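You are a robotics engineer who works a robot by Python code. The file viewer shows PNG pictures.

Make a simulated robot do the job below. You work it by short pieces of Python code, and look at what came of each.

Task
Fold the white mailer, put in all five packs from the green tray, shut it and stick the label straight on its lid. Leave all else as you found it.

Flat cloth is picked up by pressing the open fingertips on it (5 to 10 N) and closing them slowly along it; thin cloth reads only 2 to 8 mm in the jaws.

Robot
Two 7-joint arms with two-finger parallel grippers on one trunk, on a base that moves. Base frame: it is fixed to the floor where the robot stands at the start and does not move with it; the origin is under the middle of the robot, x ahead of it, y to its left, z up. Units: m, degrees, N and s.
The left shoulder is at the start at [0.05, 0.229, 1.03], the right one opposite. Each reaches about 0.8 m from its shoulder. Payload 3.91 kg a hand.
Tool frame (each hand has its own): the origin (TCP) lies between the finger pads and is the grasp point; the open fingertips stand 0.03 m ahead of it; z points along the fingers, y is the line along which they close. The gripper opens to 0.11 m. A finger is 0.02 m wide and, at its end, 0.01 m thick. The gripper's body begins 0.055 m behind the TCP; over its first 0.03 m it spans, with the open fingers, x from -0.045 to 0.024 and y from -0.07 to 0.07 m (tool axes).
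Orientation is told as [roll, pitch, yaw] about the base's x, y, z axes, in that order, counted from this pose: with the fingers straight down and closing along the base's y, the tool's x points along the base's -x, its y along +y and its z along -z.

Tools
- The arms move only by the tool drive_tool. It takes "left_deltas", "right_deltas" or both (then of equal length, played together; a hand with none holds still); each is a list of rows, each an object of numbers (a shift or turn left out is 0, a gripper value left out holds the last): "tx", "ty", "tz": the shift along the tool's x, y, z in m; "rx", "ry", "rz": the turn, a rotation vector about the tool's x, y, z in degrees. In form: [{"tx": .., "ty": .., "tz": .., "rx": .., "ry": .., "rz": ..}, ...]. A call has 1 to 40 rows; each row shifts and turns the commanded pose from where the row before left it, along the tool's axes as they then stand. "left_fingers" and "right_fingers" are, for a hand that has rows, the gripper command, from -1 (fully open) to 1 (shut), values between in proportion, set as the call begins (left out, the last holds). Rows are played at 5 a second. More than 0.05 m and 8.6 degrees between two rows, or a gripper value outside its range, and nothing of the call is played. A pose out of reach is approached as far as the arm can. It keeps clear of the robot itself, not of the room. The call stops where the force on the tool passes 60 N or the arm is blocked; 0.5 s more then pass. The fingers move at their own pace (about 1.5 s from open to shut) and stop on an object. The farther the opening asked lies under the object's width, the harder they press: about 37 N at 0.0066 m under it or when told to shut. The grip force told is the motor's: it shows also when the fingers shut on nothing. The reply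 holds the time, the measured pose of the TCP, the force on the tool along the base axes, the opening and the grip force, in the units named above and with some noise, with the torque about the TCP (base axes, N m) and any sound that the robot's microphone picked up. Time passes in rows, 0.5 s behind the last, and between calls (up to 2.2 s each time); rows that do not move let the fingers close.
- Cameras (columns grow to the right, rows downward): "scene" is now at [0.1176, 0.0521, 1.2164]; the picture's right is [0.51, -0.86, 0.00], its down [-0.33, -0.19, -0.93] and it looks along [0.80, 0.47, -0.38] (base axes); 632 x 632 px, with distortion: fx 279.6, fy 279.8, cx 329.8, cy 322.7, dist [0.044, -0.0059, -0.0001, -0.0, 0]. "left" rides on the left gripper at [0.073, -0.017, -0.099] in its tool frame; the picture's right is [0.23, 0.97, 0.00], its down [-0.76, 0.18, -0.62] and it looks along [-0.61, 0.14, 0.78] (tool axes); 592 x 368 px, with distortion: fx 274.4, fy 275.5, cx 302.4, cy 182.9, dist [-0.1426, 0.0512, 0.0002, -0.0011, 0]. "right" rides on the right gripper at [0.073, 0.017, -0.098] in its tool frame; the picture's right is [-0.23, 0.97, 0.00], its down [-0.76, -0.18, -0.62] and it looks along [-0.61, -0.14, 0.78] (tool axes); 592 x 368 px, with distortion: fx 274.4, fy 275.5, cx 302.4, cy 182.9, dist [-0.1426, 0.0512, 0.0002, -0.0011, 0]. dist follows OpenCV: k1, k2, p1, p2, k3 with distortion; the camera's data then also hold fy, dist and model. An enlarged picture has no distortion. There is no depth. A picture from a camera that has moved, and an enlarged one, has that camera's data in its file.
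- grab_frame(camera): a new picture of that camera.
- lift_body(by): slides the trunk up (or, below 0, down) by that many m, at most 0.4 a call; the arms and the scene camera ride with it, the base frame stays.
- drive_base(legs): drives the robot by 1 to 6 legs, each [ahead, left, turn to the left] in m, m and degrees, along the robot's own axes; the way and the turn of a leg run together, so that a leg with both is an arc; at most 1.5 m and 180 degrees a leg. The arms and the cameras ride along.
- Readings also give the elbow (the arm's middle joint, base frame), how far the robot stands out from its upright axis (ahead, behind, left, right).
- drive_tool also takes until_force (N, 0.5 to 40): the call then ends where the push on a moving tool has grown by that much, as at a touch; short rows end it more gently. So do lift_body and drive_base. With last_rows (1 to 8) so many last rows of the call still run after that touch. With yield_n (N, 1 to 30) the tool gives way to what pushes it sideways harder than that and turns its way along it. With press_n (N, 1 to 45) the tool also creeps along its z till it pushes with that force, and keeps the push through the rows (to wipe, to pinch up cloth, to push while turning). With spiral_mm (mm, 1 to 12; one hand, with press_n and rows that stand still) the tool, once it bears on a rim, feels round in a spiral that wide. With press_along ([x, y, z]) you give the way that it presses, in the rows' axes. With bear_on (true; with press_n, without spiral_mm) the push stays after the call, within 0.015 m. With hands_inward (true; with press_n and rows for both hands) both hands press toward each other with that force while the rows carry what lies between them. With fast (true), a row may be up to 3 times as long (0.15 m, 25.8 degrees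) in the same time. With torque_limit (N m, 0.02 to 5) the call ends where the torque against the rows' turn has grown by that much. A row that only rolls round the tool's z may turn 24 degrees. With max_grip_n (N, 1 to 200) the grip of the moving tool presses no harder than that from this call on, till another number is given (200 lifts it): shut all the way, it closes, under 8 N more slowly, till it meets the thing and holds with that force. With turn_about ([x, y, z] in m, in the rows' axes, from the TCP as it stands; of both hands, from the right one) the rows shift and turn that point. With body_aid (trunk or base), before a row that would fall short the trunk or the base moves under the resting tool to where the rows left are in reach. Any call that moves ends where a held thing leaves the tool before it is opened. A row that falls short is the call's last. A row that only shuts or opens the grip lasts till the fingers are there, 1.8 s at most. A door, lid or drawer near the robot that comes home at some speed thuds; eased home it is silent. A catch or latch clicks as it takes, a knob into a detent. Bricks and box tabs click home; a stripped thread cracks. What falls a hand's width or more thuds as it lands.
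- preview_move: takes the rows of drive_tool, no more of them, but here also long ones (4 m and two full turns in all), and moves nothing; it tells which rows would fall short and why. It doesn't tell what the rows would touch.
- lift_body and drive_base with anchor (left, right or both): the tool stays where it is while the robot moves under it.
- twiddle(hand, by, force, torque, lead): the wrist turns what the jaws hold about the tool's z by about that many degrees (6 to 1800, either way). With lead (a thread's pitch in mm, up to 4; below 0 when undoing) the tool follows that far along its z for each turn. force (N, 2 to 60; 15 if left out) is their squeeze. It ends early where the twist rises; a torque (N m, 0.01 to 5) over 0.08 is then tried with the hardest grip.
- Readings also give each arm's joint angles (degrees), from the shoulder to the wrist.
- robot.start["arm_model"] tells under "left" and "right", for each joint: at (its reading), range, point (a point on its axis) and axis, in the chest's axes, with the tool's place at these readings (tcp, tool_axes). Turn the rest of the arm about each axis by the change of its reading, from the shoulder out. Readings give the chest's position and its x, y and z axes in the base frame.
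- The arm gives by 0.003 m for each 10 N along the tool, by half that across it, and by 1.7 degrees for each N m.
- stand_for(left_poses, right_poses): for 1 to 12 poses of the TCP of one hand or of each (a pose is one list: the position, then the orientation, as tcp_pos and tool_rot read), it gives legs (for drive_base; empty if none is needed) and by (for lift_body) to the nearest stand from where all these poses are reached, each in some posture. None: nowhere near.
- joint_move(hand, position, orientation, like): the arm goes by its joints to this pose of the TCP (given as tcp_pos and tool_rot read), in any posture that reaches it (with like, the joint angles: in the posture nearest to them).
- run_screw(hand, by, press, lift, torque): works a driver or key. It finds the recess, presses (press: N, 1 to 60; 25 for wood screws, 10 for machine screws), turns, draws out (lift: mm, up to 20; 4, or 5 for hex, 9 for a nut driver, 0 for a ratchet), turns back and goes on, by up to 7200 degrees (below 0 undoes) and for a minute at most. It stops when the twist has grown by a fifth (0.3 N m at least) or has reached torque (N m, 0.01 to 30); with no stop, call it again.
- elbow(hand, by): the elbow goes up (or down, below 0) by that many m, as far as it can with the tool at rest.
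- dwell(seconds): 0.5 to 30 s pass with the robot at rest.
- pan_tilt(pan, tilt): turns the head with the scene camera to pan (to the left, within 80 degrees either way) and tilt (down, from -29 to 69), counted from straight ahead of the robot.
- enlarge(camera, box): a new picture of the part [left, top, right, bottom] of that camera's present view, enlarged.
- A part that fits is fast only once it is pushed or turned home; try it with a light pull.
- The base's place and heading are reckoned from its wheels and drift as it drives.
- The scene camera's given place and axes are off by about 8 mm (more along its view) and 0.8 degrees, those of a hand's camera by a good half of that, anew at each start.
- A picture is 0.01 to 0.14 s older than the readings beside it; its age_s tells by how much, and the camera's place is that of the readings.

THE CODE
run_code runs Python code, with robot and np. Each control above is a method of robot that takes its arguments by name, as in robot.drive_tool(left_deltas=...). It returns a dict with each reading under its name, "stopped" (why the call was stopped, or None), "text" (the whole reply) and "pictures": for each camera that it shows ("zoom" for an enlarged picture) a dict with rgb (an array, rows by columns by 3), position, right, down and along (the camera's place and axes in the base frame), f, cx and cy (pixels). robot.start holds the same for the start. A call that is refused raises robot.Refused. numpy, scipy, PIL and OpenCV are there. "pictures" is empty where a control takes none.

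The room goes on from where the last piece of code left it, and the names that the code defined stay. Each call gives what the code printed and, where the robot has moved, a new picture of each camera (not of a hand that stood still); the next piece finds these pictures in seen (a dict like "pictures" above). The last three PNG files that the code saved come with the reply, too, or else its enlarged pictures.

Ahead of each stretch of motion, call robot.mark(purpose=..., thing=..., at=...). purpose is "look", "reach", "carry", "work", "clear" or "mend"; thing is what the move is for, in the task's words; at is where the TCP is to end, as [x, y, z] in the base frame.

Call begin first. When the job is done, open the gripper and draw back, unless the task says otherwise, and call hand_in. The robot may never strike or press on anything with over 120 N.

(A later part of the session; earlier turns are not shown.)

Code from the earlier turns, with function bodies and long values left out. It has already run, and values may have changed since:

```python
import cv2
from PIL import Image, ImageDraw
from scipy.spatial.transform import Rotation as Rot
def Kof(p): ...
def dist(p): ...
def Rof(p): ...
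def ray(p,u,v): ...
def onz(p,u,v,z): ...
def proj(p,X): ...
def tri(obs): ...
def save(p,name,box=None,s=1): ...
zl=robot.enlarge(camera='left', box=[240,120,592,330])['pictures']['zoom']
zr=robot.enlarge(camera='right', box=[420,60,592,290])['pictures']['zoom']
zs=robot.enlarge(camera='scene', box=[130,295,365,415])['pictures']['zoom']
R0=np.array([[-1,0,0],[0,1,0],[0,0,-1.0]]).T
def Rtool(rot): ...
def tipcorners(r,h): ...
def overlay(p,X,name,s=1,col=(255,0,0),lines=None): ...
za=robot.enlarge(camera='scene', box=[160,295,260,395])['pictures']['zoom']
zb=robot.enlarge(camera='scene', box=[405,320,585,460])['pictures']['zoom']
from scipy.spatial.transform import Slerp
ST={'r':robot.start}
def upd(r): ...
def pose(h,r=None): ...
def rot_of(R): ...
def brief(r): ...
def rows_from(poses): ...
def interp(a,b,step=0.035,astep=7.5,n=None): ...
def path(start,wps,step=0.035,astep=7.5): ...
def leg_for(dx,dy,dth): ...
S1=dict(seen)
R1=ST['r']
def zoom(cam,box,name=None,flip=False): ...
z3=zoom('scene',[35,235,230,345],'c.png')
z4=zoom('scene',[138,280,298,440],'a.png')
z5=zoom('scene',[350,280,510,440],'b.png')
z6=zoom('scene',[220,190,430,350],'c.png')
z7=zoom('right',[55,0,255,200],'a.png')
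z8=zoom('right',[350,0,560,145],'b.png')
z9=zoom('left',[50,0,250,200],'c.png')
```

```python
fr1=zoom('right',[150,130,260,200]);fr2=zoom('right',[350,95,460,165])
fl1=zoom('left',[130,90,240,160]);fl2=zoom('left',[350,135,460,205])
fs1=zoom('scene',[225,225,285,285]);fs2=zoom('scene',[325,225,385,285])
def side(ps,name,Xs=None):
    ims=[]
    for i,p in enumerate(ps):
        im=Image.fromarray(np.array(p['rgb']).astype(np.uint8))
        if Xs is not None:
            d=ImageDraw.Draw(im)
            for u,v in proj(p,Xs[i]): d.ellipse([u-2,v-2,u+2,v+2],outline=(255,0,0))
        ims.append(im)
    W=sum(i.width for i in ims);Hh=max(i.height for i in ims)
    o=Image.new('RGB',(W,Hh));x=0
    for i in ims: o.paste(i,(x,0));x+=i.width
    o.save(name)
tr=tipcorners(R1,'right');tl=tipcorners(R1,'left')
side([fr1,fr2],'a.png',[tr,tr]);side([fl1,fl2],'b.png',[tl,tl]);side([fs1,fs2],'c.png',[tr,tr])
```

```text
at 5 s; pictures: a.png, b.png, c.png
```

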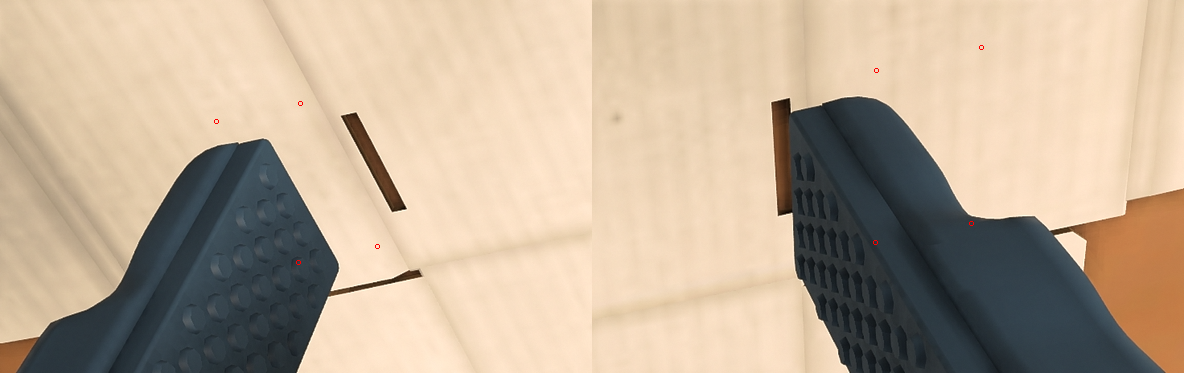

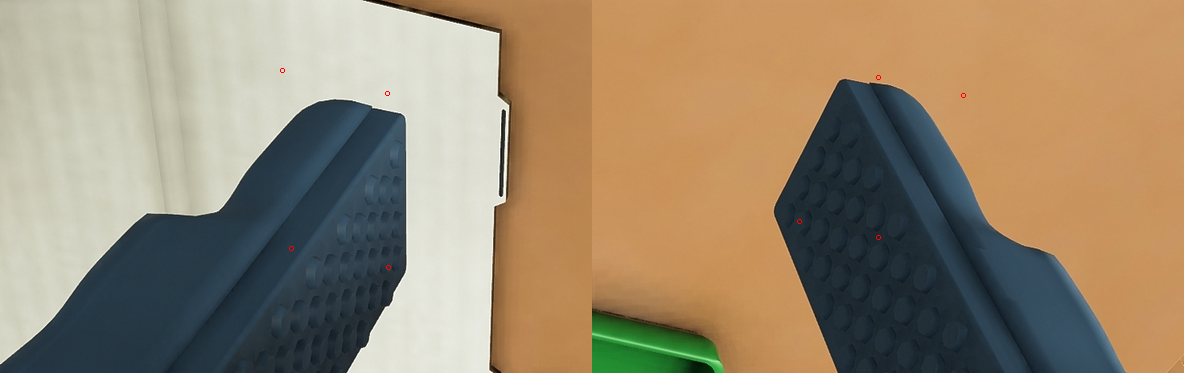

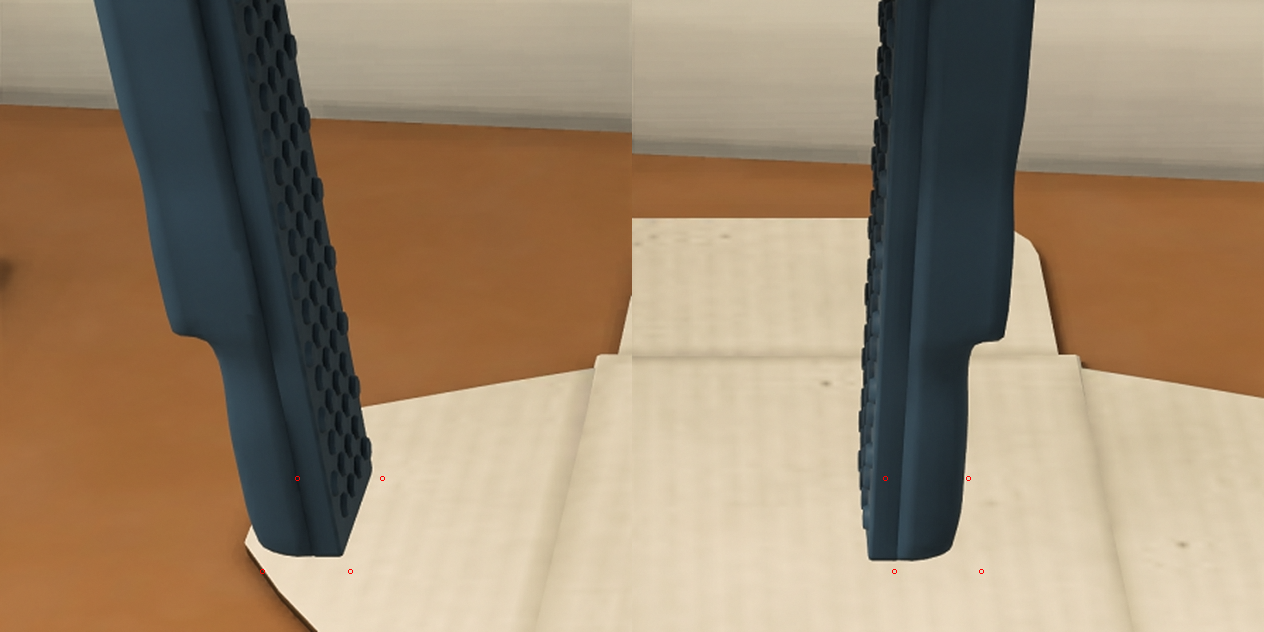

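```python
from scipy.optimize import least_squares
CAL={'scene':np.zeros(6),'left':np.zeros(6),'right':np.zeros(6)}
def corr(p,c):
    q=dict(p);R=Rof(p)
    U,_,Vt=np.linalg.svd(R);R=U@Vt
    q['position']=np.array(p['position'])+R.T@c[:3]
    Rn=(R.T@Rot.from_rotvec(c[3:]).as_matrix()).T
    q['right'],q['down'],q['along']=Rn
    return q
# observations: (point, cam, stand, picture, u, v)
OB=[]
def add(name,*ob):
    for p,u,v in ob: OB.append((name,p,u,v))
for p,c,s in [(zs,'scene',0),(za,'scene',0),(zb,'scene',0),(zl,'left',0),(zr,'right',0),(z4,'scene',1),(z5,'scene',1),(z6,'scene',1),(z3,'scene',1),(z7,'right',1),(z8,'right',1),(z9,'left',1),(fr1,'right',1),(fr2,'right',1),(fl1,'left',1),(fl2,'left',1),(fs1,'scene',1),(fs2,'scene',1),(S1['left'],'left',1),(S1['right'],'right',1),(S1['scene'],'scene',1)]:
    p['cam']=c;p['stand']=s
add('LFf',(z4,462,298),(z8,105.5,198.5),(z9,181,199))
add('LFn',(z4,449.5,355),(z8,102,127.5),(z9,167,153.5),(zs,190,350))
add('LBf',(z4,494,172),(z9,210.5,296))
add('LBn',(z4,483,217),(z8,111,294),(z9,200.5,262))
add('RFf',(z5,163,295.5),(z7,381,227),(zs,426,353.5))
add('RFn',(z5,175.5,353),(z7,359.5,185),(zs,418,371))
add('RBf',(z5,135.5,170),(z7,429.5,317.5),(zs,447.5,313.5))
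add('RBn',(z5,145,215.5),(z7,412.5,286),(zs,441,327.5))
add('SLf',(z4,25,387),(z9,428,184),(zs,24,345),(zl,516,123))
add('SLb',(z4,162,153),(z8,433,302),(z9,422,344))
add('SLmf',(z4,225,400),(z8,310,15),(z9,301,148))
add('SLmb',(z4,331,144),(z8,269,347))
add('SRf',(z5,593,380),(z7,133,221),(zs,597,397),(zr,400,191))
add('SRb',(z5,467,150),(z7,262,367),(zs,606,318),(zr,423,269))
add('SRmf',(z5,396,396),(z7,229,184),(zr,496,148))
add('FRb',(z5,425,531),(z7,172,82),(zs,478,434),(zl,25,131),(zr,505,87))
add('FRc',(z5,371,562),(z7,192,48),(zs,443,440),(zl,46,119),(zr,539,59))
add('FWr',(z5,234,576),(z7,263,13),(zs,386,437),(zl,96,108))
add('FLb',(z4,192,537),(z9,268,37),(zs,57,391),(zl,439,78))
add('FLc',(z4,248,568),(z9,218,1),(zs,75,402),(zl,416,71))
add('FWl',(z4,384,581),(zs,120,410),(zl,358,75))
add('FLa',(z4,241,411),(z9,283,136),(z8,289,4))
add('BRb',(z5,253,69),(zs,531,283),(zr,519,270))
add('DRb',(z6,543,334),(zs,533,257),(zr,532,303))
add('DRc',(z6,530,299),(zs,539,237),(zr,533,323))
# hand features: (kind, idx, hand, reading, picture,u,v)
HB=[]
RS=robot.start
for i,(u,v) in enumerate([(85.5,117),(149.5,117),(304.5,117),(368,117)]): HB.append(('s',i,'right',R1,z6,u,v))
for i,(u,v) in enumerate([(135.5,144.5),(214,161),(432,209),(534,231)]): HB.append(('s',i,'right',RS,zb,u,v))
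for i,(u,v) in enumerate([(9,47),(65,62),(209,102),(276,121)]): HB.append(('s',i,'left',RS,za,u,v))
for i,(u,v) in enumerate([(443,237),(360,251),(179,276.5),(120,283.5)]): HB.append(('s',i,'right',R1,S1['right'],u,v))
for i,(u,v) in enumerate([(472,271.5),(409.5,265),(219.5,239.5),(134.5,225.5)]): HB.append(('s',i,'left',R1,S1['left'],u,v))
for sx,sy,h,r_,p,u,v in [(1,-1,'right',R1,fr1,267,138),(-1,-1,'right',R1,fr1,340,269),(1,1,'right',R1,fr2,197,112),(-1,1,'right',R1,fr2,204,276),
 (1,-1,'left',R1,fl1,405,114),(-1,-1,'left',R1,fl1,406,272),(1,1,'left',R1,fl2,250,78),(-1,1,'left',R1,fl2,181,211),
 (1,1,'right',R1,fs1,343,556),(-1,1,'right',R1,fs1,372,470),(1,-1,'right',R1,fs2,237,559),
 (1,1,'left',RS,za,122,380),(-1,1,'left',RS,za,191,351),(1,-1,'left',RS,za,427,506),(1,1,'right',RS,zb,68,372),(1,-1,'right',RS,zb,472,508),(-1,-1,'right',RS,zb,467,465)]:
    HB.append(('t',(sx,sy),h,r_,p,u,v))
def bundle(verbose=True):
    names=sorted(set(o[0] for o in OB))
    X0=np.array([tri([(p,u,v) for n,p,u,v in OB if n==k])[0] for k in names])
    def unpack(x): return {'scene':x[0:6],'left':x[6:12],'right':x[12:18]},x[18:21],x[21:28],x[28:].reshape(-1,3)
    def res(x):
        C,dr,hf,X=unpack(x);out=[];cache={}
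        def cp(p):
            if id(p) not in cache: cache[id(p)]=corr(p,C[p['cam']])
            return cache[id(p)]
        Rd=Rot.from_euler('z',dr[2]).as_matrix()
        for n,p,u,v in OB:
            P=X[names.index(n)]
            if p['stand']==0: P=Rd@P+np.array([dr[0],dr[1],0])
            out+=list((proj(cp(p),P)[0]-[u,v])/p['f']/0.002)
        for k,i,h,r_,p,u,v in HB:
            P,R=pose(h,r_)
            if k=='s': l=np.array([hf[0],[hf[2],hf[3],-hf[3],-hf[2]][i],hf[1]])
            else: l=np.array([i[0]*hf[4],i[1]*(r_[h+'_finger_gap']/2+hf[5]),hf[6]])
            out+=list((proj(cp(p),P+R@l)[0]-[u,v])/p['f']/0.004)
        for c,(a,b) in {'scene':(.006,.012),'left':(.003,.007),'right':(.003,.007)}.items():
            out+=list(C[c][:3]/a)+list(C[c][3:]/b)
        out+=list(dr/[.01,.01,.01])+[(hf[4]-.0095)/.001,hf[5]/.001,(hf[6]-.03)/.0005]
        return np.array(out)
    x0=np.r_[np.zeros(21),[.024,-.065,.05,.028,.0095,0,.03],X0.ravel()]
    s=least_squares(res,x0,x_scale=0.001,loss='soft_l1')
    C,dr,hf,X=unpack(s.x)
    CAL.update({k:v.copy() for k,v in C.items()})
    if verbose:
        for k in C: print(k,C[k][:3],np.degrees(C[k][3:]))
        print('drift',dr,'hand',hf,'rms',np.sqrt(np.mean(s.fun**2)),np.abs(s.fun).max())
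    return dict(zip(names,X)),hf,s
PT,HF,sol=bundle()
for k,v in PT.items(): print(k,v)
```

```text
scene [ 0.0045  0.0015 -0.011 ] [-0.2403 -0.1882 -0.1788]
left [ 0.0017  0.0022 -0.0096] [ 0.4403 -0.1841  0.4248]
right [ 0.0054 -0.0023 -0.009 ] [-0.0697  0.3978  0.2712]
drift [-0.0075 -0.004  -0.0094] hand [ 0.0229 -0.0636  0.0459  0.0252  0.0098  0.0007  0.0301] rms 0.5822355696736904 4.0315412212804285
BRb [0.8258 0.4851 0.8007]
DRb [0.9023 0.5295 0.8005]
DRc [0.9549 0.5516 0.8004]
FLa [0.4556 0.7695 0.8016]
FLb [0.4024 0.7474 0.8013]
FLc [0.4004 0.7193 0.8016]
FRb [0.5574 0.3735 0.8003]
FRc [0.5365 0.3917 0.8002]
FWl [0.4156 0.6693 0.8017]
FWr [0.5117 0.4382 0.8003]
LBf [0.6237 0.7519 0.8014]
LBn [0.5931 0.7393 0.8011]
LFf [0.5441 0.7188 0.8013]
LFn [0.5135 0.706  0.8012]
RBf [0.7174 0.5273 0.8001]
RBn [0.6871 0.5143 0.7999]
RFf [0.6368 0.4938 0.8011]
RFn [0.607  0.4811 0.8   ]
SLb [0.5701 0.9214 0.802 ]
SLf [0.4311 0.8643 0.8005]
SLmb [0.6123 0.8465 0.798 ]
SLmf [0.4577 0.7812 0.8   ]
SRb [0.7991 0.3692 0.7995]
SRf [0.6598 0.3113 0.8002]
SRmf [0.6207 0.3891 0.7993]
at 5 s; pictures: none, as the robot has not moved
```

```python
def C(p,cam=None): return corr(p,CAL[cam or p['cam']])
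ZB=0.8005
Lc=(PT['LFf']+PT['LFn']+PT['LBf']+PT['LBn'])/4;Rc=(PT['RFf']+PT['RFn']+PT['RBf']+PT['RBn'])/4
O=(Lc+Rc)/2;O[2]=ZB
yaw=np.arctan2(*( (Lc-Rc)[[0,1]]*[-1,1] ))
print(O,np.degrees(yaw))
BF={'O':O.copy(),'yaw':yaw}
def RB(): return Rot.from_euler('z',BF['yaw']).as_matrix()
def toB(P): return (np.array(P)-BF['O'])@RB()
def toW(P): return np.array(P,float)@RB().T+BF['O']
for k,v in PT.items(): print(k,toB(v)*1000)
def ortho(p,xr,yr,z=0.0,res=0.001,name=None,grid=0.05):
    xs=np.arange(xr[1],xr[0],-res);ys=np.arange(yr[1],yr[0],-res)
    G=np.stack(np.meshgrid(xs,ys,indexing='ij'),-1).reshape(-1,2)
    W=toW(np.c_[G,np.full(len(G),z)])
    c=(W-np.array(p['position']))@Rof(p).T
    n=c[:,:2]/c[:,2:];k=dist(p);r2=(n**2).sum(1,keepdims=True)
    n=n*(1+k[0]*r2+k[1]*r2**2)
    uv=n*[p['f'],p.get('fy',p['f'])]+[p['cx'],p['cy']]
    uv[c[:,2]<=0]=-9
    m=uv.reshape(len(xs),len(ys),2).astype(np.float32)
    im=cv2.remap(np.array(p['rgb']).astype(np.uint8),m[...,0],m[...,1],cv2.INTER_CUBIC)
    im=Image.fromarray(im);d=ImageDraw.Draw(im)
    if grid:
        for x in np.arange(np.ceil(xr[0]/grid)*grid,xr[1],grid):
            for y in np.arange(np.ceil(yr[0]/grid)*grid,yr[1],grid):
                u,v=(yr[1]-y)/res,(xr[1]-x)/res
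                d.line([u-3,v,u+3,v],fill=(255,0,0));d.line([u,v-3,u,v+3],fill=(255,0,0))
            d.text((2,(xr[1]-x)/res-5),'%d'%round(x*1000),fill=(0,0,255))
        for y in np.arange(np.ceil(yr[0]/grid)*grid,yr[1],grid): d.text(((yr[1]-y)/res-8,2),'%d'%round(y*1000),fill=(0,0,255))
    if name: im.save(name)
    return im
zz=zoom('scene',[130,150,520,540]);zz['cam']='scene'
ortho(C(zz),(-0.32,0.48),(-0.4,0.4),res=0.0007,name='a.png')
ortho(C(S1['scene']),(-0.35,0.6),(-0.75,0.75),res=0.0012,name='b.png',grid=0.1)
def bz(p,u,v,z=0.0): return toB(onz(C(p),u,v,ZB+z))
for nm,p,u,v in [('tuck far L',z6,216,242),('tuck far R',z6,415,241),('tuck L root',z6,192,281),('tuck R root',z6,438,281),('lid far L',z6,186,281),('lid far R',z6,444,281),('lid root L',z6,161,383),('lid root R',z6,466,383),('back top L',z6,149,386),('back top R',z6,478,386),('back root L',z6,133,452),('back root R',z6,492,452),('BLa',z6,26,449),('BLb',z6,45,398),('BLc',z6,81,389),('base FL',z4,428,398),('base FR',z5,194,396),('strip R f',z5,403,388),('tab R',z5,581,348),('tab R',z5,554,298)]:
    print(nm,bz(p,u,v)*1000)
print('robot in B',toB([0.172,0.4349,0]), 'edge',bz(S1['scene'],20,453,-.002),bz(S1['scene'],600,513,-.002))
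```

```text
[0.6153 0.6166 0.8005] 22.575842942914026
BRb [ 143.9291 -202.1726    0.2453]
DRb [ 231.5885 -190.6248    0.007 ]
DRc [ 288.6741 -190.3246   -0.1164]
FLa [-88.8054 202.542    1.1078]
FLb [-146.4325  202.5429    0.8276]
FLc [-159.0462  177.3814    1.1256]
FRb [-146.764  -202.2366   -0.2032]
FRc [-159.092  -177.3347   -0.3333]
FWl [-164.1352  125.4045    1.1918]
FWr [-164.1261 -124.8971   -0.2157]
LBf [ 59.6539 121.7503   0.8818]
LBn [ 26.607  121.8622   0.6104]
LFf [-26.5301 121.7252   0.7637]
LFn [-59.7309 121.6471   0.7374]
RBf [  59.9719 -121.6129   -0.3523]
RBn [  27.0308 -121.9661   -0.5789]
RFf [ -27.2884 -121.5656    0.6482]
RFn [ -59.7143 -121.8402   -0.4622]
SLb [ 75.2396 298.8292   1.4533]
SLf [-75.0199 299.5389  -0.0114]
SLmb [ 85.4712 213.4409  -2.5389]
SLmf [-82.2909 212.5585  -0.5223]
SRb [  74.72   -298.9934   -0.9792]
SRf [ -76.0828 -298.9166   -0.2729]
SRmf [ -82.3642 -212.1476   -1.1617]
tuck far L [397.5505  96.5953   0.    ]
tuck far R [398.1066 -97.728    0.    ]
tuck L root [322.2054 111.5036   0.    ]
tuck R root [ 320.4458 -112.2765    0.    ]
lid far L [322.2483 116.9613   0.    ]
lid far R [ 320.4029 -117.7349    0.    ]
lid root L [165.8881 117.8401   0.    ]
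lid root R [ 164.0223 -117.9209    0.    ]
back top L [162.0661 126.5304   0.    ]
back top R [ 160.062  -126.6632    0.    ]
back root L [ 84.3634 126.0782   0.    ]
back root R [  82.3632 -125.8193    0.    ]
BLa [ 88.1991 201.9818   0.    ]
BLb [147.4443 202.8861   0.    ]
BLc [158.6173 178.0482   0.    ]
base FL [-82.0316 126.6421   0.    ]
base FR [ -83.1341 -125.5649    0.    ]
strip R f [ -79.7057 -215.5851    0.    ]
tab R [ -58.8117 -301.2087    0.    ]
tab R [ -29.7115 -301.7373    0.    ]
robot in B [-0.4791  0.0025 -0.8005] edge [-0.1913  0.4021 -0.002 ] [-0.2666 -0.322  -0.002 ]
at 5 s; pictures: a.png, b.png
```

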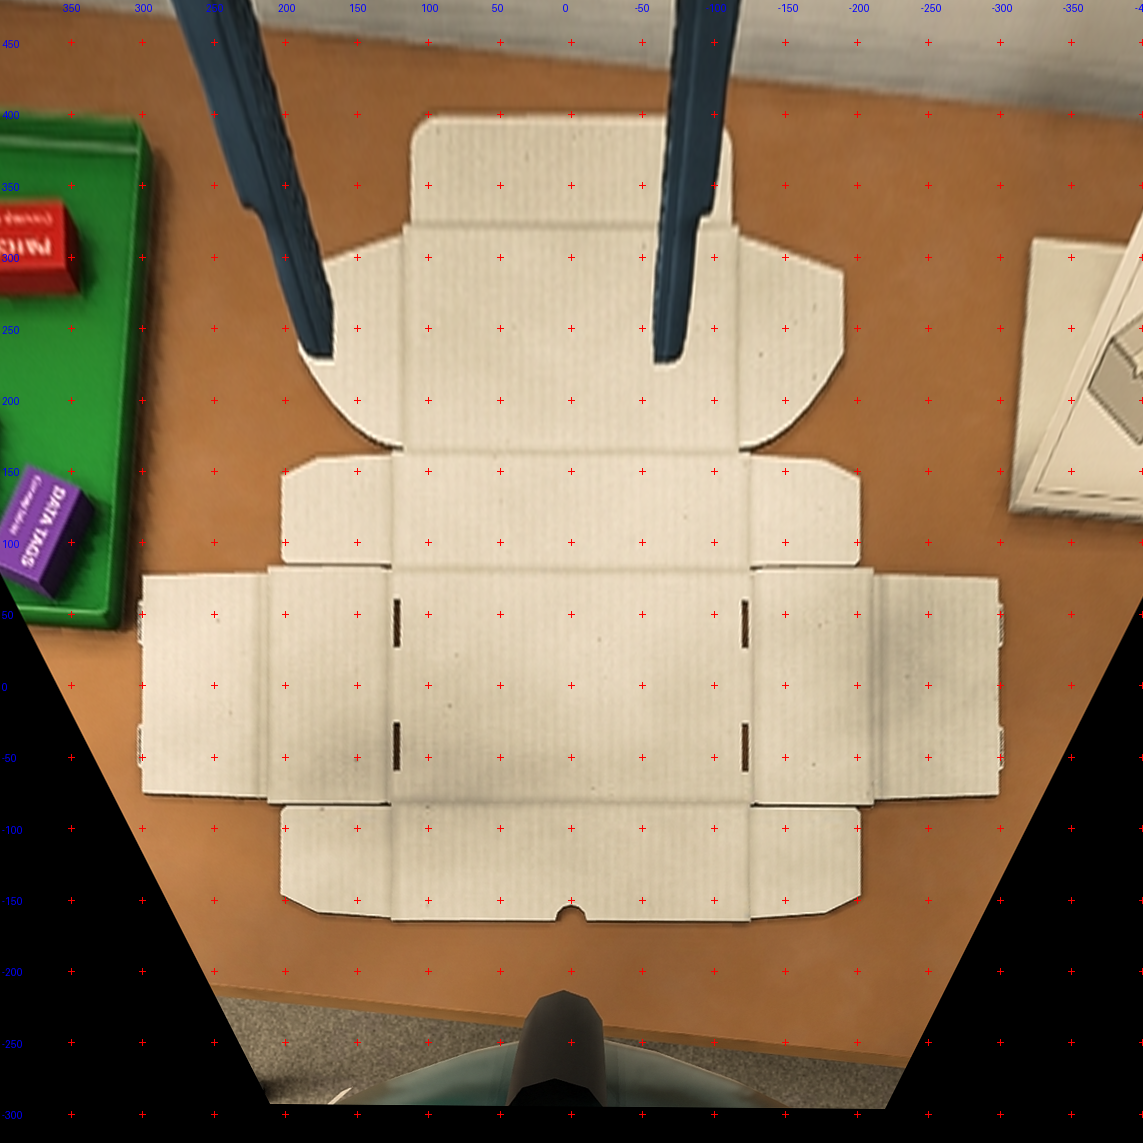

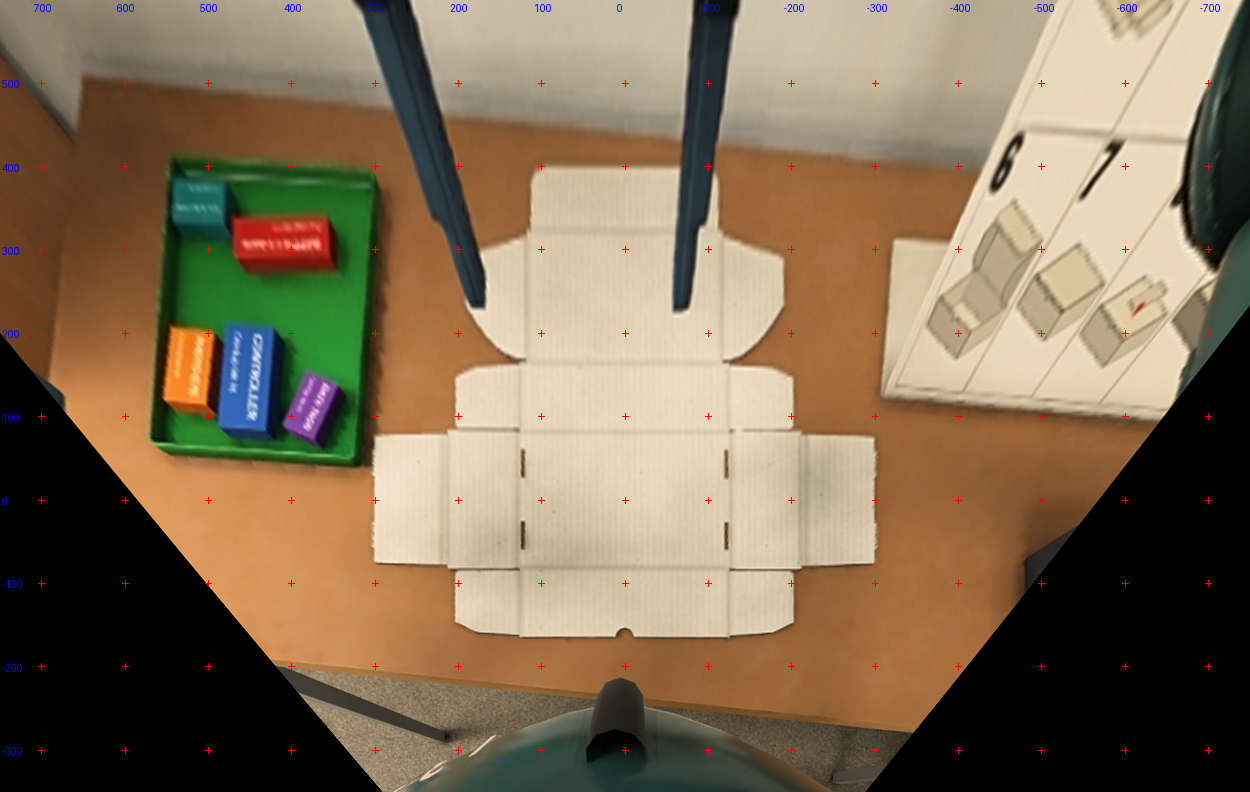

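```python
AM=robot.start['arm_model']
def fk(h,q,r=None):
    r=r or ST['r'];m=AM[h];R=np.eye(3);t=np.zeros(3);pts=[];axs=[]
    for i in range(7):
        a=np.array(m['axis'][i]);a=a/np.linalg.norm(a);p=np.array(m['point'][i])
        pts.append(R@p+t);axs.append(R@a)
        Ri=Rot.from_rotvec(a*np.radians(q[i]-m['at'][i])).as_matrix()
        t=t+R@(p-Ri@p);R=R@Ri
    P=R@np.array(m['tcp'])+t;Rt=R@np.array(m['tool_axes']).T
    Rc=np.array(r['chest axes']).T;c=np.array(r['chest position'])
    return Rc@P+c,Rc@Rt,np.array(pts)@Rc.T+c,np.array(axs)@Rc.T
def ik(h,P,R,q0,r=None,it=60):
    lo,hi=np.array(AM[h]['range']).T;q=np.array(q0,float);mid=(lo+hi)/2
    for k in range(it):
        p,Rt,pts,ax=fk(h,q,r)
        e=np.r_[P-p,0.3*Rot.from_matrix(R@Rt.T).as_rotvec()]
        J=np.r_[np.cross(ax,p-pts).T,0.3*ax.T]
        Jp=J.T@np.linalg.inv(J@J.T+1e-4*np.eye(6))
        x=(q-mid)/((hi-lo)/2);g=-0.05*x**5
        dq=Jp@e+(np.eye(7)-Jp@J)@g*(k<it-10)
        dq*=min(1,0.3/(np.abs(dq).max()+1e-9))
        q=np.clip(q+np.degrees(dq),lo+1,hi-1)
    return q,np.linalg.norm(e),pts
def unit(v): v=np.array(v,float);return v/np.linalg.norm(v)
def Rzy(z,y):
    z=unit(z);y=np.array(y,float);y=unit(y-z*(y@z));return np.c_[np.cross(y,z),y,z]
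def Rx(a): return Rot.from_euler('x',a,degrees=True).as_matrix()
def Ry(a): return Rot.from_euler('y',a,degrees=True).as_matrix()
def Rz(a): return Rot.from_euler('z',a,degrees=True).as_matrix()
def down(yaw=0): return Rz(yaw)@R0
def PB(pt_mm,Rb,off=(0,0,30)):
    """world pose with the tool point off (mm, tool axes) at pt_mm (box frame)"""
    R=RB()@Rb; return toW(np.array(pt_mm,float)/1000)-R@(np.array(off,float)/1000),R
def where(h,off=(0,0,30),r=None):
    P,R=pose(h,r);return toB(P+R@(np.array(off,float)/1000))*1000
def RinB(h,r=None): return RB().T@pose(h,r)[1]
def FB(h,r=None): return np.array((r or ST['r'])[h+'_contact_force'])@RB()
def dense(start,wps):
    return path(start,wps,0.002,0.5)
def cost(P,step,astep):
    d=[max(np.linalg.norm(b[0]-a[0])/step,np.degrees(Rot.from_matrix(a[1].T@b[1]).magnitude())/astep,1e-9) for a,b in zip(P[:-1],P[1:])]
    return np.r_[0,np.cumsum(d)]
def resample(P,s,n,ease=True):
    u=np.arange(n+1)/n
    if ease and n>=5:
        w=np.ones(n);w[0]=w[-1]=0.55;u=np.r_[0,np.cumsum(w)]/w.sum()
    sl=Slerp(s,Rot.from_matrix([p[1] for p in P]));X=np.array([p[0] for p in P])
    t=np.clip(u*s[-1],0,s[-1])
    return [(np.array([np.interp(x,s,X[:,i]) for i in range(3)]),sl(x).as_matrix()) for x in t]
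def plan(left=None,right=None,step=0.04,astep=8.0,n=None,ease=True,start=None):
    D={}
    for h,w in(('left',left),('right',right)):
        if w is not None:
            P=dense((start or {}).get(h) or pose(h),w);D[h]=(P,cost(P,step,astep))
    m=max(s[-1] for P,s in D.values())
    N=max(1,int(np.ceil(m+(0.9 if ease and m>=4 else 0))),n or 1)
    return {h:resample(P,s,N,ease) for h,(P,s) in D.items()}
def preview(pl):
    t=robot.preview_move(**{h+'_deltas':rows_from(P) for h,P in pl.items()})['text'];print('preview',len(list(pl.values())[0])-1,'rows:',t);return t
def fing(gap_mm): return float(np.clip(1-2*gap_mm/110,-1,1))
def show(r=None):
    r=r or ST['r']
    print('t',r['t'],'stopped:',r['stopped'])
    for h in('left','right'):
        Rb=RinB(h,r)
        print(' ',h,'tip',where(h,r=r).round(1),'z',Rb[:,2].round(2),'y',Rb[:,1].round(2),'F',FB(h,r).round(1),'gap',r[h+'_finger_gap'],'g',r[h+'_grip_force'],'q',np.round(r[h+'_joint angles']).astype(int))
    for l in r['text'].split('\n'):
        if not l.startswith(('left_','right_','t:','trunk travel','robot x','stands out','chest','head pan')): print('  >',l)
def play(pl,lg=None,rg=None,quiet=False,**kw):
    a={h+'_deltas':rows_from(P) for h,P in pl.items()}
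    if lg is not None:a['left_fingers']=fing(lg)
    if rg is not None:a['right_fingers']=fing(rg)
    r=upd(robot.drive_tool(**a,**kw))
    if not quiet: show(r)
    return r
def mark(purpose,thing,ps): robot.mark(purpose=purpose,thing=thing,at=[float(x) for x in ps[0]])
def simq(pl):
    for h,P in pl.items():
        q=ST['r'][h+'_joint angles']
        for i,(p,R) in enumerate(P):
            q,e,pts=ik(h,p,R,q,it=25)
            if i%4==0 or i==len(P)-1: print(h,i,q.round(0),'err %.4f'%e,'elbow',(toB(pts[3])*1000).round(0),'wrist',(toB(pts[5])*1000).round(0))
ST['r']=R1
print(fk('left',R1['left_joint angles'])[0],R1['left_tcp_pos'])
NEAR=(0,-55,30)
RL=Ry(-3)@down(-90)
print(RL)
pl=plan(left=[PB((-172,110,70),RL,NEAR),PB((-170,85,12),RL,NEAR)],right=[PB((30,-60,70),down(0)),PB((30,-60,8),down(0))])
preview(pl);simq(pl)
```

```text
[0.3411 0.923  1.0302] [0.3416, 0.9235, 1.0306]
[[-0.      0.9986  0.0523]
 [ 1.      0.      0.    ]
 [-0.      0.0523 -0.9986]]
preview 14 rows: left hand would fall short: row 14 (row 14: joint 1, 2 at its end (1 is at the shoulder); short by 0.015 m and 0.0 degrees; another posture of the arm reaches the last pose; with body_aid the robot looks for a place from which the rows are in reach)
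left 0 [  3. 118.  14. 110. 122. -96.  24.] err 0.0000 elbow [-412.  498.  379.] wrist [-135.  389.  420.]
left 4 [-11. 122.  27. 120. 123. -84.  12.] err 0.0000 elbow [-372.  482.  396.] wrist [-133.  301.  381.]
left 8 [-32. 132.  45. 126. 119. -74.   0.] err 0.0000 elbow [-296.  445.  408.] wrist [-131.  204.  336.]
left 12 [-51. 146.  60. 123. 111. -68. -12.] err 0.0020 elbow [-210.  382.  390.] wrist [-128.  110.  290.]
left 14 [-65. 146.  66. 122.  99. -70.  -3.] err 0.0251 elbow [-178.  381.  336.] wrist [-120.  101.  243.]
right 0 [ 109.    7.  -80.   82.  -73.  105. -101.] err 0.0000 elbow [-139. -256.  334.] wrist [-62.  23. 415.]
right 4 [ 113.   12.  -95.   84.  -68.   93. -110.] err 0.0000 elbow [-148. -283.  348.] wrist [-28.  -8. 369.]
right 8 [ 108.   16. -100.   82.  -72.   88. -117.] err 0.0000 elbow [-142. -301.  322.] wrist [ 10. -42. 318.]
right 12 [ 101.   17. -101.   80.  -78.   84. -120.] err 0.0000 elbow [-135. -310.  284.] wrist [ 30. -60. 256.]
right 14 [  98.   18. -101.   80.  -81.   82. -119.] err 0.0000 elbow [-132. -310.  266.] wrist [ 30. -60. 228.]
at 5 s; pictures: scene
```

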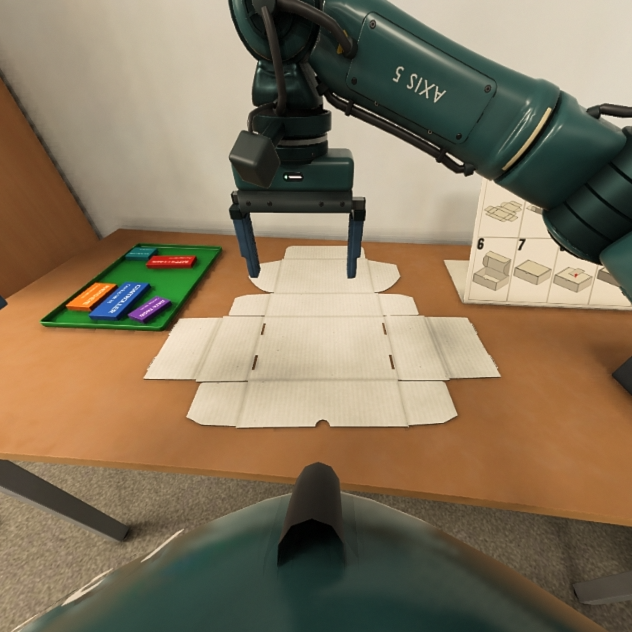

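```python
rng=np.random.default_rng(0)
def sols(h,P,R,n=40,r=None):
    lo,hi=np.array(AM[h]['range']).T;out=[]
    for k in range(n):
        q,e,pts=ik(h,P,R,rng.uniform(lo,hi),r,it=70)
        if e<5e-4 and not any(np.abs(q-o[0]).max()<15 for o in out): out.append((q,np.minimum(q-lo,hi-q).min(),pts))
    return sorted(out,key=lambda o:-o[1])
def lifted(dz,dx=0):
    r=dict(ST['r']);r['chest position']=list(np.array(r['chest position'])+[0,0,dz]+RB()@[dx,0,0]);return r
for dz in (0,0.1):
    print(dz)
    for q,m,pts in sols('left',*PB((-170,85,12),RL,NEAR),r=lifted(dz),n=30): print(q.round(0),round(m),(toB(pts[3])*1000).round(0))
```

```text
0
[ 80.  34. -78. 122.  83. -99.  -3.] 16 [-160.  380.  186.]
[ 143.    7. -146.  122.  -49.   36.  157.] 1 [-224.  251.  465.]
0.1
[ 100.   28. -120.  119.   82.  -64.    2.] 25 [-145.  353.  368.]
[  54.   32.  -71.  119.   60. -102.  -11.] 13 [-198.  371.  177.]
[  49.   30.  -65.  119. -123.  106.  166.] 6 [-209.  363.  156.]
at 5 s; pictures: none, as the robot has not moved
```

```python
rr=lifted(0.1)
tL=PB((-171,85,60),RL,NEAR)
q1,e,_=ik('left',*tL,[100,28,-120,119,82,-64,2],rr);print(q1.round(0),e)
q0=np.array(ST['r']['left_joint angles'])
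for u in np.linspace(0,1,9):
    p,R,pts,_=fk('left',q0+(q1-q0)*u,rr);print((toB(p)*1000).round(0),(RB().T@R[:,2]).round(2),'elbow',(toB(pts[3])*1000).round(0),'wrist',(toB(pts[5])*1000).round(0))
print(sols('right',*PB((30,-60,0),down(0)),r=rr,n=15))
```

```text
[  97.   33. -107.  122.   85.  -76.   -1.] 1.8176535691724307e-16
[-136.  388.  330.] [-0.  0. -1.] elbow [-411.  500.  474.] wrist [-136.  388.  520.]
[-138.  408.  279.] [ 0.02 -0.13 -0.99] elbow [-425.  523.  418.] wrist [-142.  433.  467.]
[-130.  393.  225.] [ 0.02 -0.25 -0.97] elbow [-416.  534.  361.] wrist [-134.  441.  409.]
[-114.  347.  180.] [ 0.   -0.35 -0.94] elbow [-386.  533.  312.] wrist [-114.  413.  358.]
[-99. 281. 149.] [-0.04 -0.39 -0.92] elbow [-340.  520.  279.] wrist [-92. 356. 323.]
[-93. 209. 131.] [-0.08 -0.38 -0.92] elbow [-286.  496.  267.] wrist [-79. 281. 306.]
[-99. 144. 120.] [-0.09 -0.31 -0.95] elbow [-231.  462.  278.] wrist [-82. 202. 300.]
[-111.  100.  107.] [-0.05 -0.17 -0.98] elbow [-185.  421.  309.] wrist [-101.  133.  294.]
[-118.   85.   93.] [ 0.05  0.   -1.  ] elbow [-155.  375.  356.] wrist [-128.   85.  283.]
[(array([  85.0872,   15.9204, -103.248 ,   76.3986,   88.757 ,  -74.7221,
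         60.5459]), np.float64(38.92043288908088), array([[0.2828, 0.2963, 1.1306],
       [0.3068, 0.2366, 1.1306],
       [0.399 , 0.2462, 1.1229],
       [0.6117, 0.2879, 1.1001],
       [0.6426, 0.3773, 1.0743],
       [0.6661, 0.5727, 1.0205],
       [0.6661, 0.5727, 0.9655]])), (array([  87.369 ,   15.3282, -106.8371,   76.4094,  -88.3359,   72.357 ,
       -119.4437]), np.float64(38.32824083748278), array([[0.2828, 0.2963, 1.1306],
       [0.3068, 0.2366, 1.1306],
       [0.3991, 0.2472, 1.1265],
       [0.612 , 0.2911, 1.1109],
       [0.6428, 0.3797, 1.0823],
       [0.6661, 0.5727, 1.0205],
       [0.6661, 0.5727, 0.9655]])), (array([  44.6513,    0.259 ,  -35.7605,   76.4007,   26.6103, -112.6597,
         37.261 ]), np.float64(2.340300441563471), array([[0.2828, 0.2963, 1.1306],
       [0.3068, 0.2366, 1.1306],
       [0.3676, 0.2606, 1.0644],
       [0.5159, 0.3318, 0.9215],
       [0.5715, 0.4099, 0.9419],
       [0.6661, 0.5727, 1.0205],
       [0.6661, 0.5727, 0.9655]]))]
at 5 s; pictures: none, as the robot has not moved
```

```python
tR=PB((30,-60,8),down(0))
mark('reach','white mailer',tR)
r=upd(robot.lift_body(by=0.1));show(r)
pl=plan(right=[PB((28,-58,60),down(0)),tR],step=0.045)
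if 'every row' in preview(pl):
    play(pl)
    mark('work','white mailer',PB((30,-60,0),down(0)))
    r=upd(robot.drive_tool(right_deltas=[{}]*6,press_n=20,bear_on=True));show(r)
```

```text
t 7.0 stopped: None
  left tip [-135.4  389.6  298.9] z [ 0. -0. -1.] y [0.01 1.   0.  ] F [ 0.8  0.  -0.2] gap 0.11 g 0.1 q [  3 117  16 110 122 -97  25]
  right tip [-61.5  22.9 295.2] z [ 0.  0. -1.] y [0.01 1.   0.  ] F [-0.5  0.6  0.9] gap 0.1098 g 0.1 q [103   6 -71  82 -79 111 -99]
preview 8 rows: every row is in reach
t 9.1 stopped: None
  left tip [-134.2  387.4  298. ] z [ 0. -0. -1.] y [0.01 1.   0.  ] F [ 0.1 -0.4  0. ] gap 0.11 g 0.0 q [  3 116  15 110 121 -97  25]
  right tip [ 29.6 -60.8   9. ] z [-0.  0. -1.] y [ 0.  1. -0.] F [ 0.8  0.3 -0.3] gap 0.1098 g 0.0 q [  80   17  -94   77  -98   81 -120]
  > right joints allow a turn about the tool's z of: [290.0, -50.0]
t 10.4 stopped: None
  left tip [-137.3  387.8  297.1] z [ 0. -0. -1.] y [0.01 1.   0.  ] F [-0.1  0.6 -0.5] gap 0.11 g 0.1 q [  3 116  15 110 121 -97  25]
  right tip [ 29.5 -61.8   3.1] z [ 0.  0. -1.] y [0. 1. 0.] F [-3.8 -3.1 20.5] gap 0.1098 g 0.1 q [  79   17  -94   76  -98   80 -120]
  > right joints allow a turn about the tool's z of: [320.0, -50.0]
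at 10 s; pictures: scene, right, left
```

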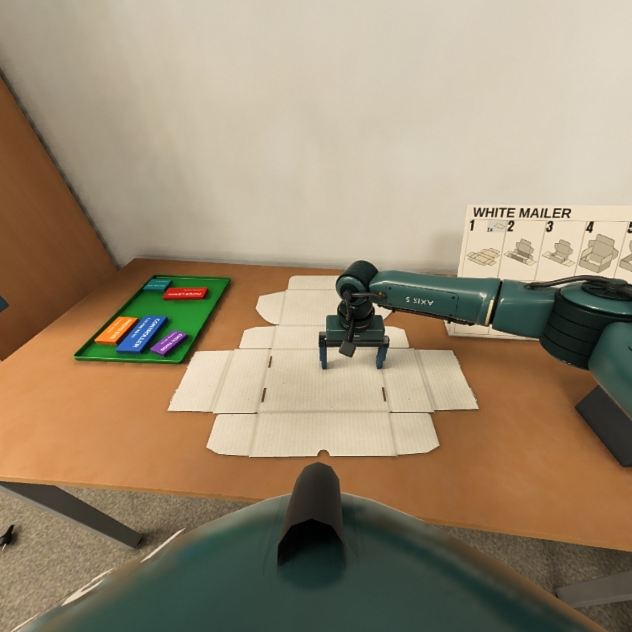

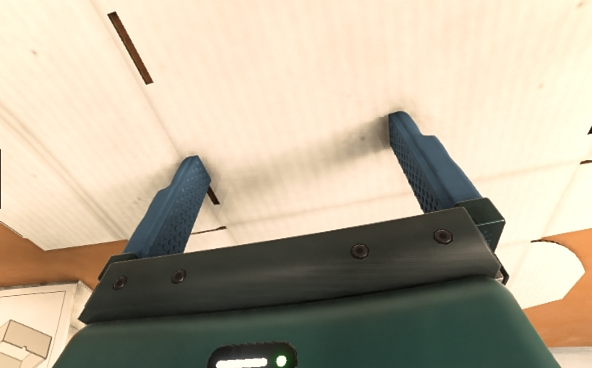

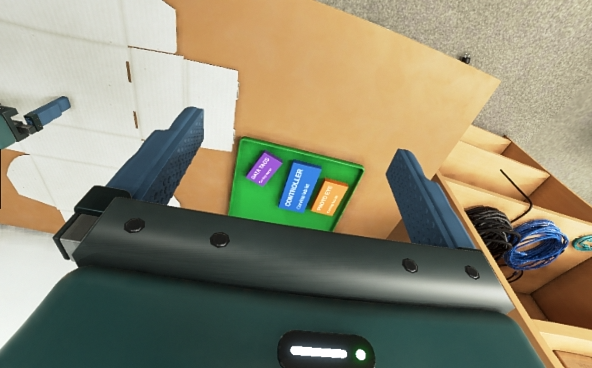

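```python
S2=dict(seen);R2=ST['r']
zoom('scene',[560,205,632,285],'a.png')
z10=zoom('scene',[290,300,420,430],'b.png')
z11=zoom('left',[200,120,400,245],'c.png')
mark('reach','white mailer front wall',tL)
r=upd(robot.joint_move(hand='left',position=[float(x) for x in tL[0]],orientation=[float(x) for x in rot_of(tL[1])],like=[float(x) for x in q1]));show(r)
```

```text
t 15.1 stopped: None
  left tip [-116.4   85.6   63.3] z [ 0.06  0.   -1.  ] y [1.   0.   0.06] F [-0.4 -0.4 -0.6] gap 0.11 g 0.2 q [  95   34 -104  121   84  -78   -1]
  right tip [ 29.5 -61.7   3.1] z [ 0.  0. -1.] y [0. 1. 0.] F [-3.5 -3.7 18.4] gap 0.1098 g 0.0 q [  80   17  -94   77  -98   81 -120]
at 15 s; pictures: scene, left, a.png, b.png, c.png
```

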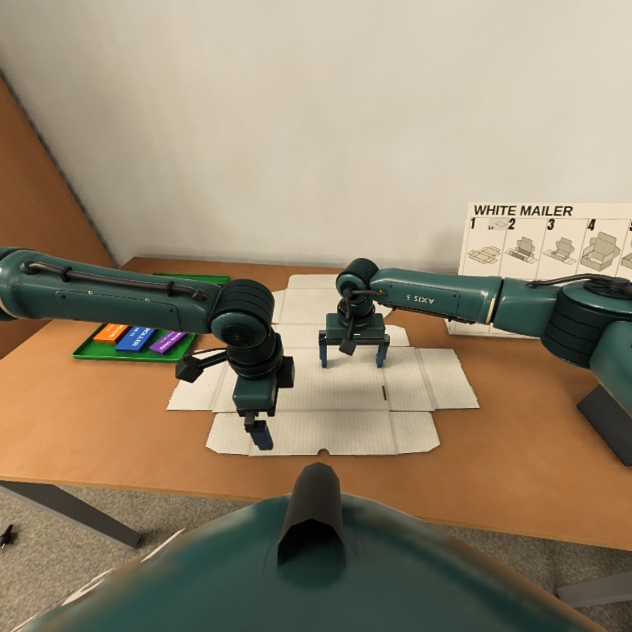

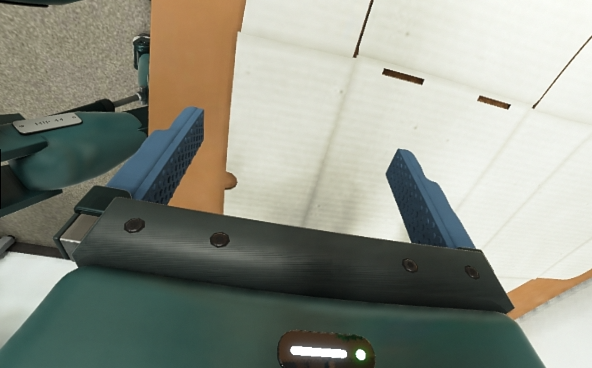

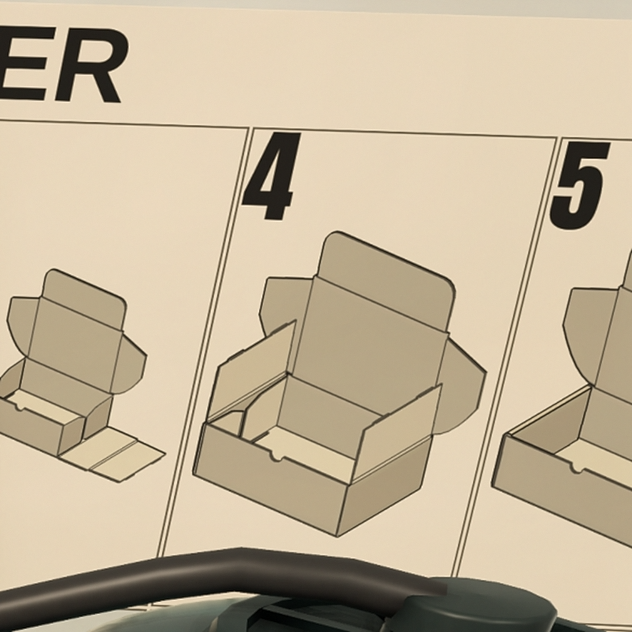

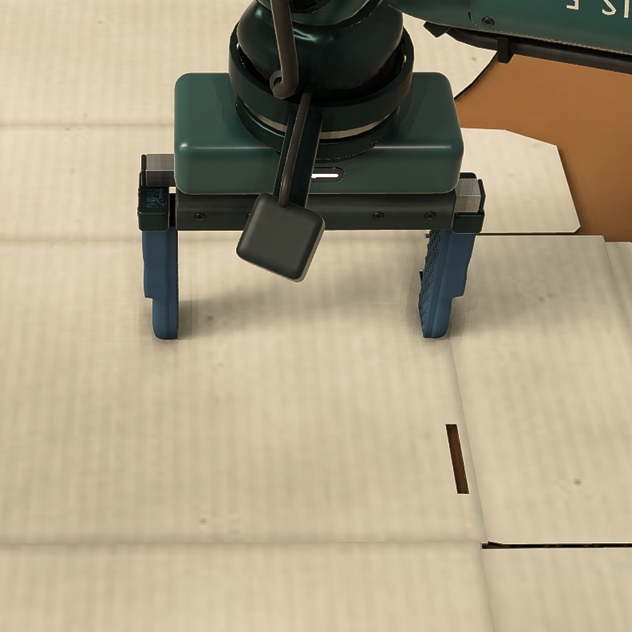

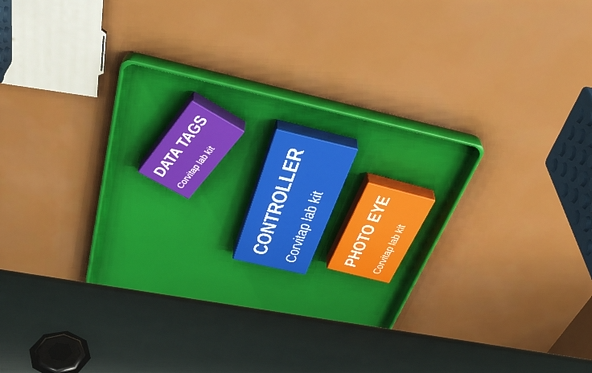

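```python
S3=dict(seen);R3=ST['r']
def grab(cam):
    p=robot.grab_frame(camera=cam)['pictures'][cam];p['cam']=cam;return p
for k in S3: S3[k]['cam']=k
for k in S2: S2[k]['cam']=k
p=S3['left']
for z in (0,0.003):
    print([ (bz(p,u,v,z)*1000).round(1) for u,v in [(237,32),(226,165),(384,71),(423,81),(478,98),(510,106)]])
p=S3['scene']
for z in (0,0.003):
    print([ (bz(p,u,v,z)*1000).round(1) for u,v in [(410,454),(478,408),(166,409)]])
print(S3['scene']['position'],S3['scene']['along'],S2['scene']['position'],S2['scene']['along'],R2['chest axes'],R3['chest axes'])
```

```text
[array([-162.8,  126.8,    0. ]), array([-162.7,   18.7,    0. ]), array([-56.8, 123.1,   0. ]), array([-24. , 123.4,   0. ]), array([ 29.3, 122.6,   0. ]), array([ 63.3, 123.6,   0. ])]
[array([-162.4,  127.3,    3. ]), array([-162.3,   20.9,    3. ]), array([-58. , 123.7,   3. ]), array([-25.7, 124.1,   3. ]), array([ 26.8, 123.2,   3. ]), array([ 60.2, 124.2,   3. ])]
[array([-163.6, -146. ,    0. ]), array([ -77.5, -294.8,    0. ]), array([-74.3, 300.9,   0. ])]
[array([-164.9, -145.1,    3. ]), array([ -79.3, -293. ,    3. ]), array([-76.1, 299. ,   3. ])]
[0.2855 0.4747 1.2798] [ 0.6907  0.2769 -0.6681] [0.2852 0.4745 1.2844] [ 0.6908  0.277  -0.6678] [[0.9276, 0.3735, 0.0021], [-0.3735, 0.9276, 0.0002], [-0.0019, -0.0009, 1.0]] [[0.9276, 0.3735, 0.0018], [-0.3735, 0.9276, 0.0001], [-0.0017, -0.0008, 1.0]]
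at 15 s; pictures: none, as the robot has not moved
```

```python
def rel(h,steps,R=None):
    """rows from box-frame shifts in mm"""
    Rt=R if R is not None else RinB(h)
    return [dict(zip(('tx','ty','tz'),[float(x) for x in Rt.T@np.array(s,float)/1000])) for s in steps]
def toolv(h,v): return [float(x) for x in RinB(h).T@unit(v)]
t=PB((-168,85,7),RL,NEAR)
mark('reach','white mailer front wall',t)
play(plan(left=[t],step=0.025))
r=upd(robot.drive_tool(left_deltas=rel('left',[(0,0,-1.2)]*10),until_force=2.5));show(r);print(where('left',NEAR))
```

```text
t 16.2 stopped: None
  left tip [-111.8   85.6    9.8] z [ 0.05  0.   -1.  ] y [1.   0.   0.05] F [-0.4 -0.7 -0.8] gap 0.11 g 0.2 q [  89   32 -108  118   77  -74   -1]
  right tip [ 29.5 -61.7   3.1] z [ 0.  0. -1.] y [0. 1. 0.] F [-3.2 -3.  18.6] gap 0.1098 g 0.0 q [  80   17  -94   77  -98   81 -120]
  > left joints allow a turn about the tool's z of: [170.0, -180.0]
t 18.2 stopped: stopped in row 8 (left hand): the force on the tool changed by as much as was asked; the commanded pose now lies on the row's line, as far along as the tool got
  left tip [-113.    83.5    1.9] z [ 0.05  0.   -1.  ] y [ 1.   -0.    0.05] F [-0.8  0.6  1.2] gap 0.11 g 0.0 q [  89   32 -110  117   77  -73   -1]
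  right tip [ 29.5 -61.7   3.1] z [ 0.  0. -1.] y [0. 1. 0.] F [-4.  -3.8 21.7] gap 0.1098 g 0.1 q [  80   17  -94   77  -98   81 -120]
  > left joints allow a turn about the tool's z of: [170.0, -180.0]
  > stopped in row 8 (left hand): the force on the tool changed by as much as was asked; the commanded pose now lies on the row's line, as far along as the tool got
[-167.9712   83.5983   -0.6575]
at 18 s; pictures: scene, left
```

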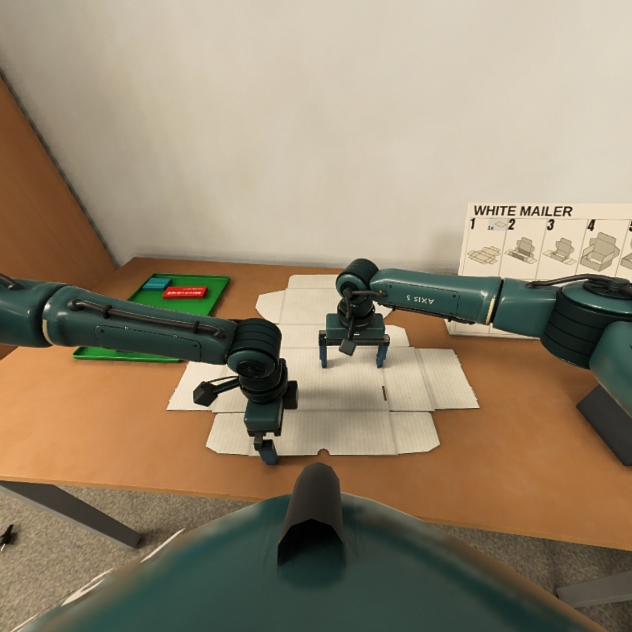

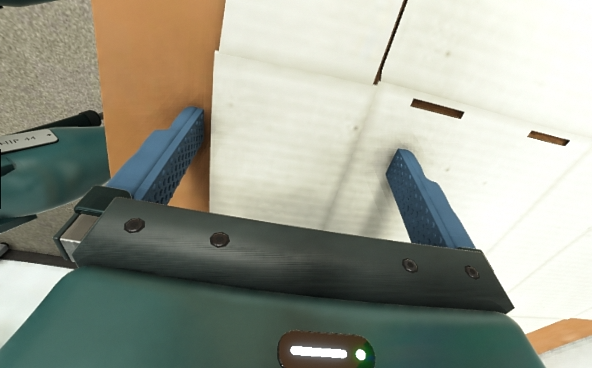

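```python
print(np.array(r['left_moment'])@RB())
mark('work','white mailer front wall',PB((-162,85,0),RL,NEAR))
r=upd(robot.drive_tool(left_deltas=[{}]*5,press_n=5,press_along=toolv('left',(1,0,0))));show(r);print(where('left',NEAR),np.array(r['left_moment'])@RB())
zoom('left',[140,70,300,200],'a.png');
```

```text
[0.0115 0.0277 0.    ]
t 19.4 stopped: None
  left tip [-109.2   84.4    2.3] z [ 0.04  0.   -1.  ] y [ 1.   -0.    0.04] F [-2.8 -0.2  0.1] gap 0.11 g 0.1 q [  89   31 -109  116   77  -73   -2]
  right tip [ 29.7 -61.7   3.1] z [ 0. -0. -1.] y [0. 1. 0.] F [-2.9 -3.8 20.9] gap 0.1098 g 0.1 q [  80   17  -94   77  -98   81 -120]
  > left joints allow a turn about the tool's z of: [170.0, -180.0]
[-164.1544   84.455    -0.0705] [-0.0647  0.1569 -0.01  ]
at 19 s; pictures: scene, left, a.png
```

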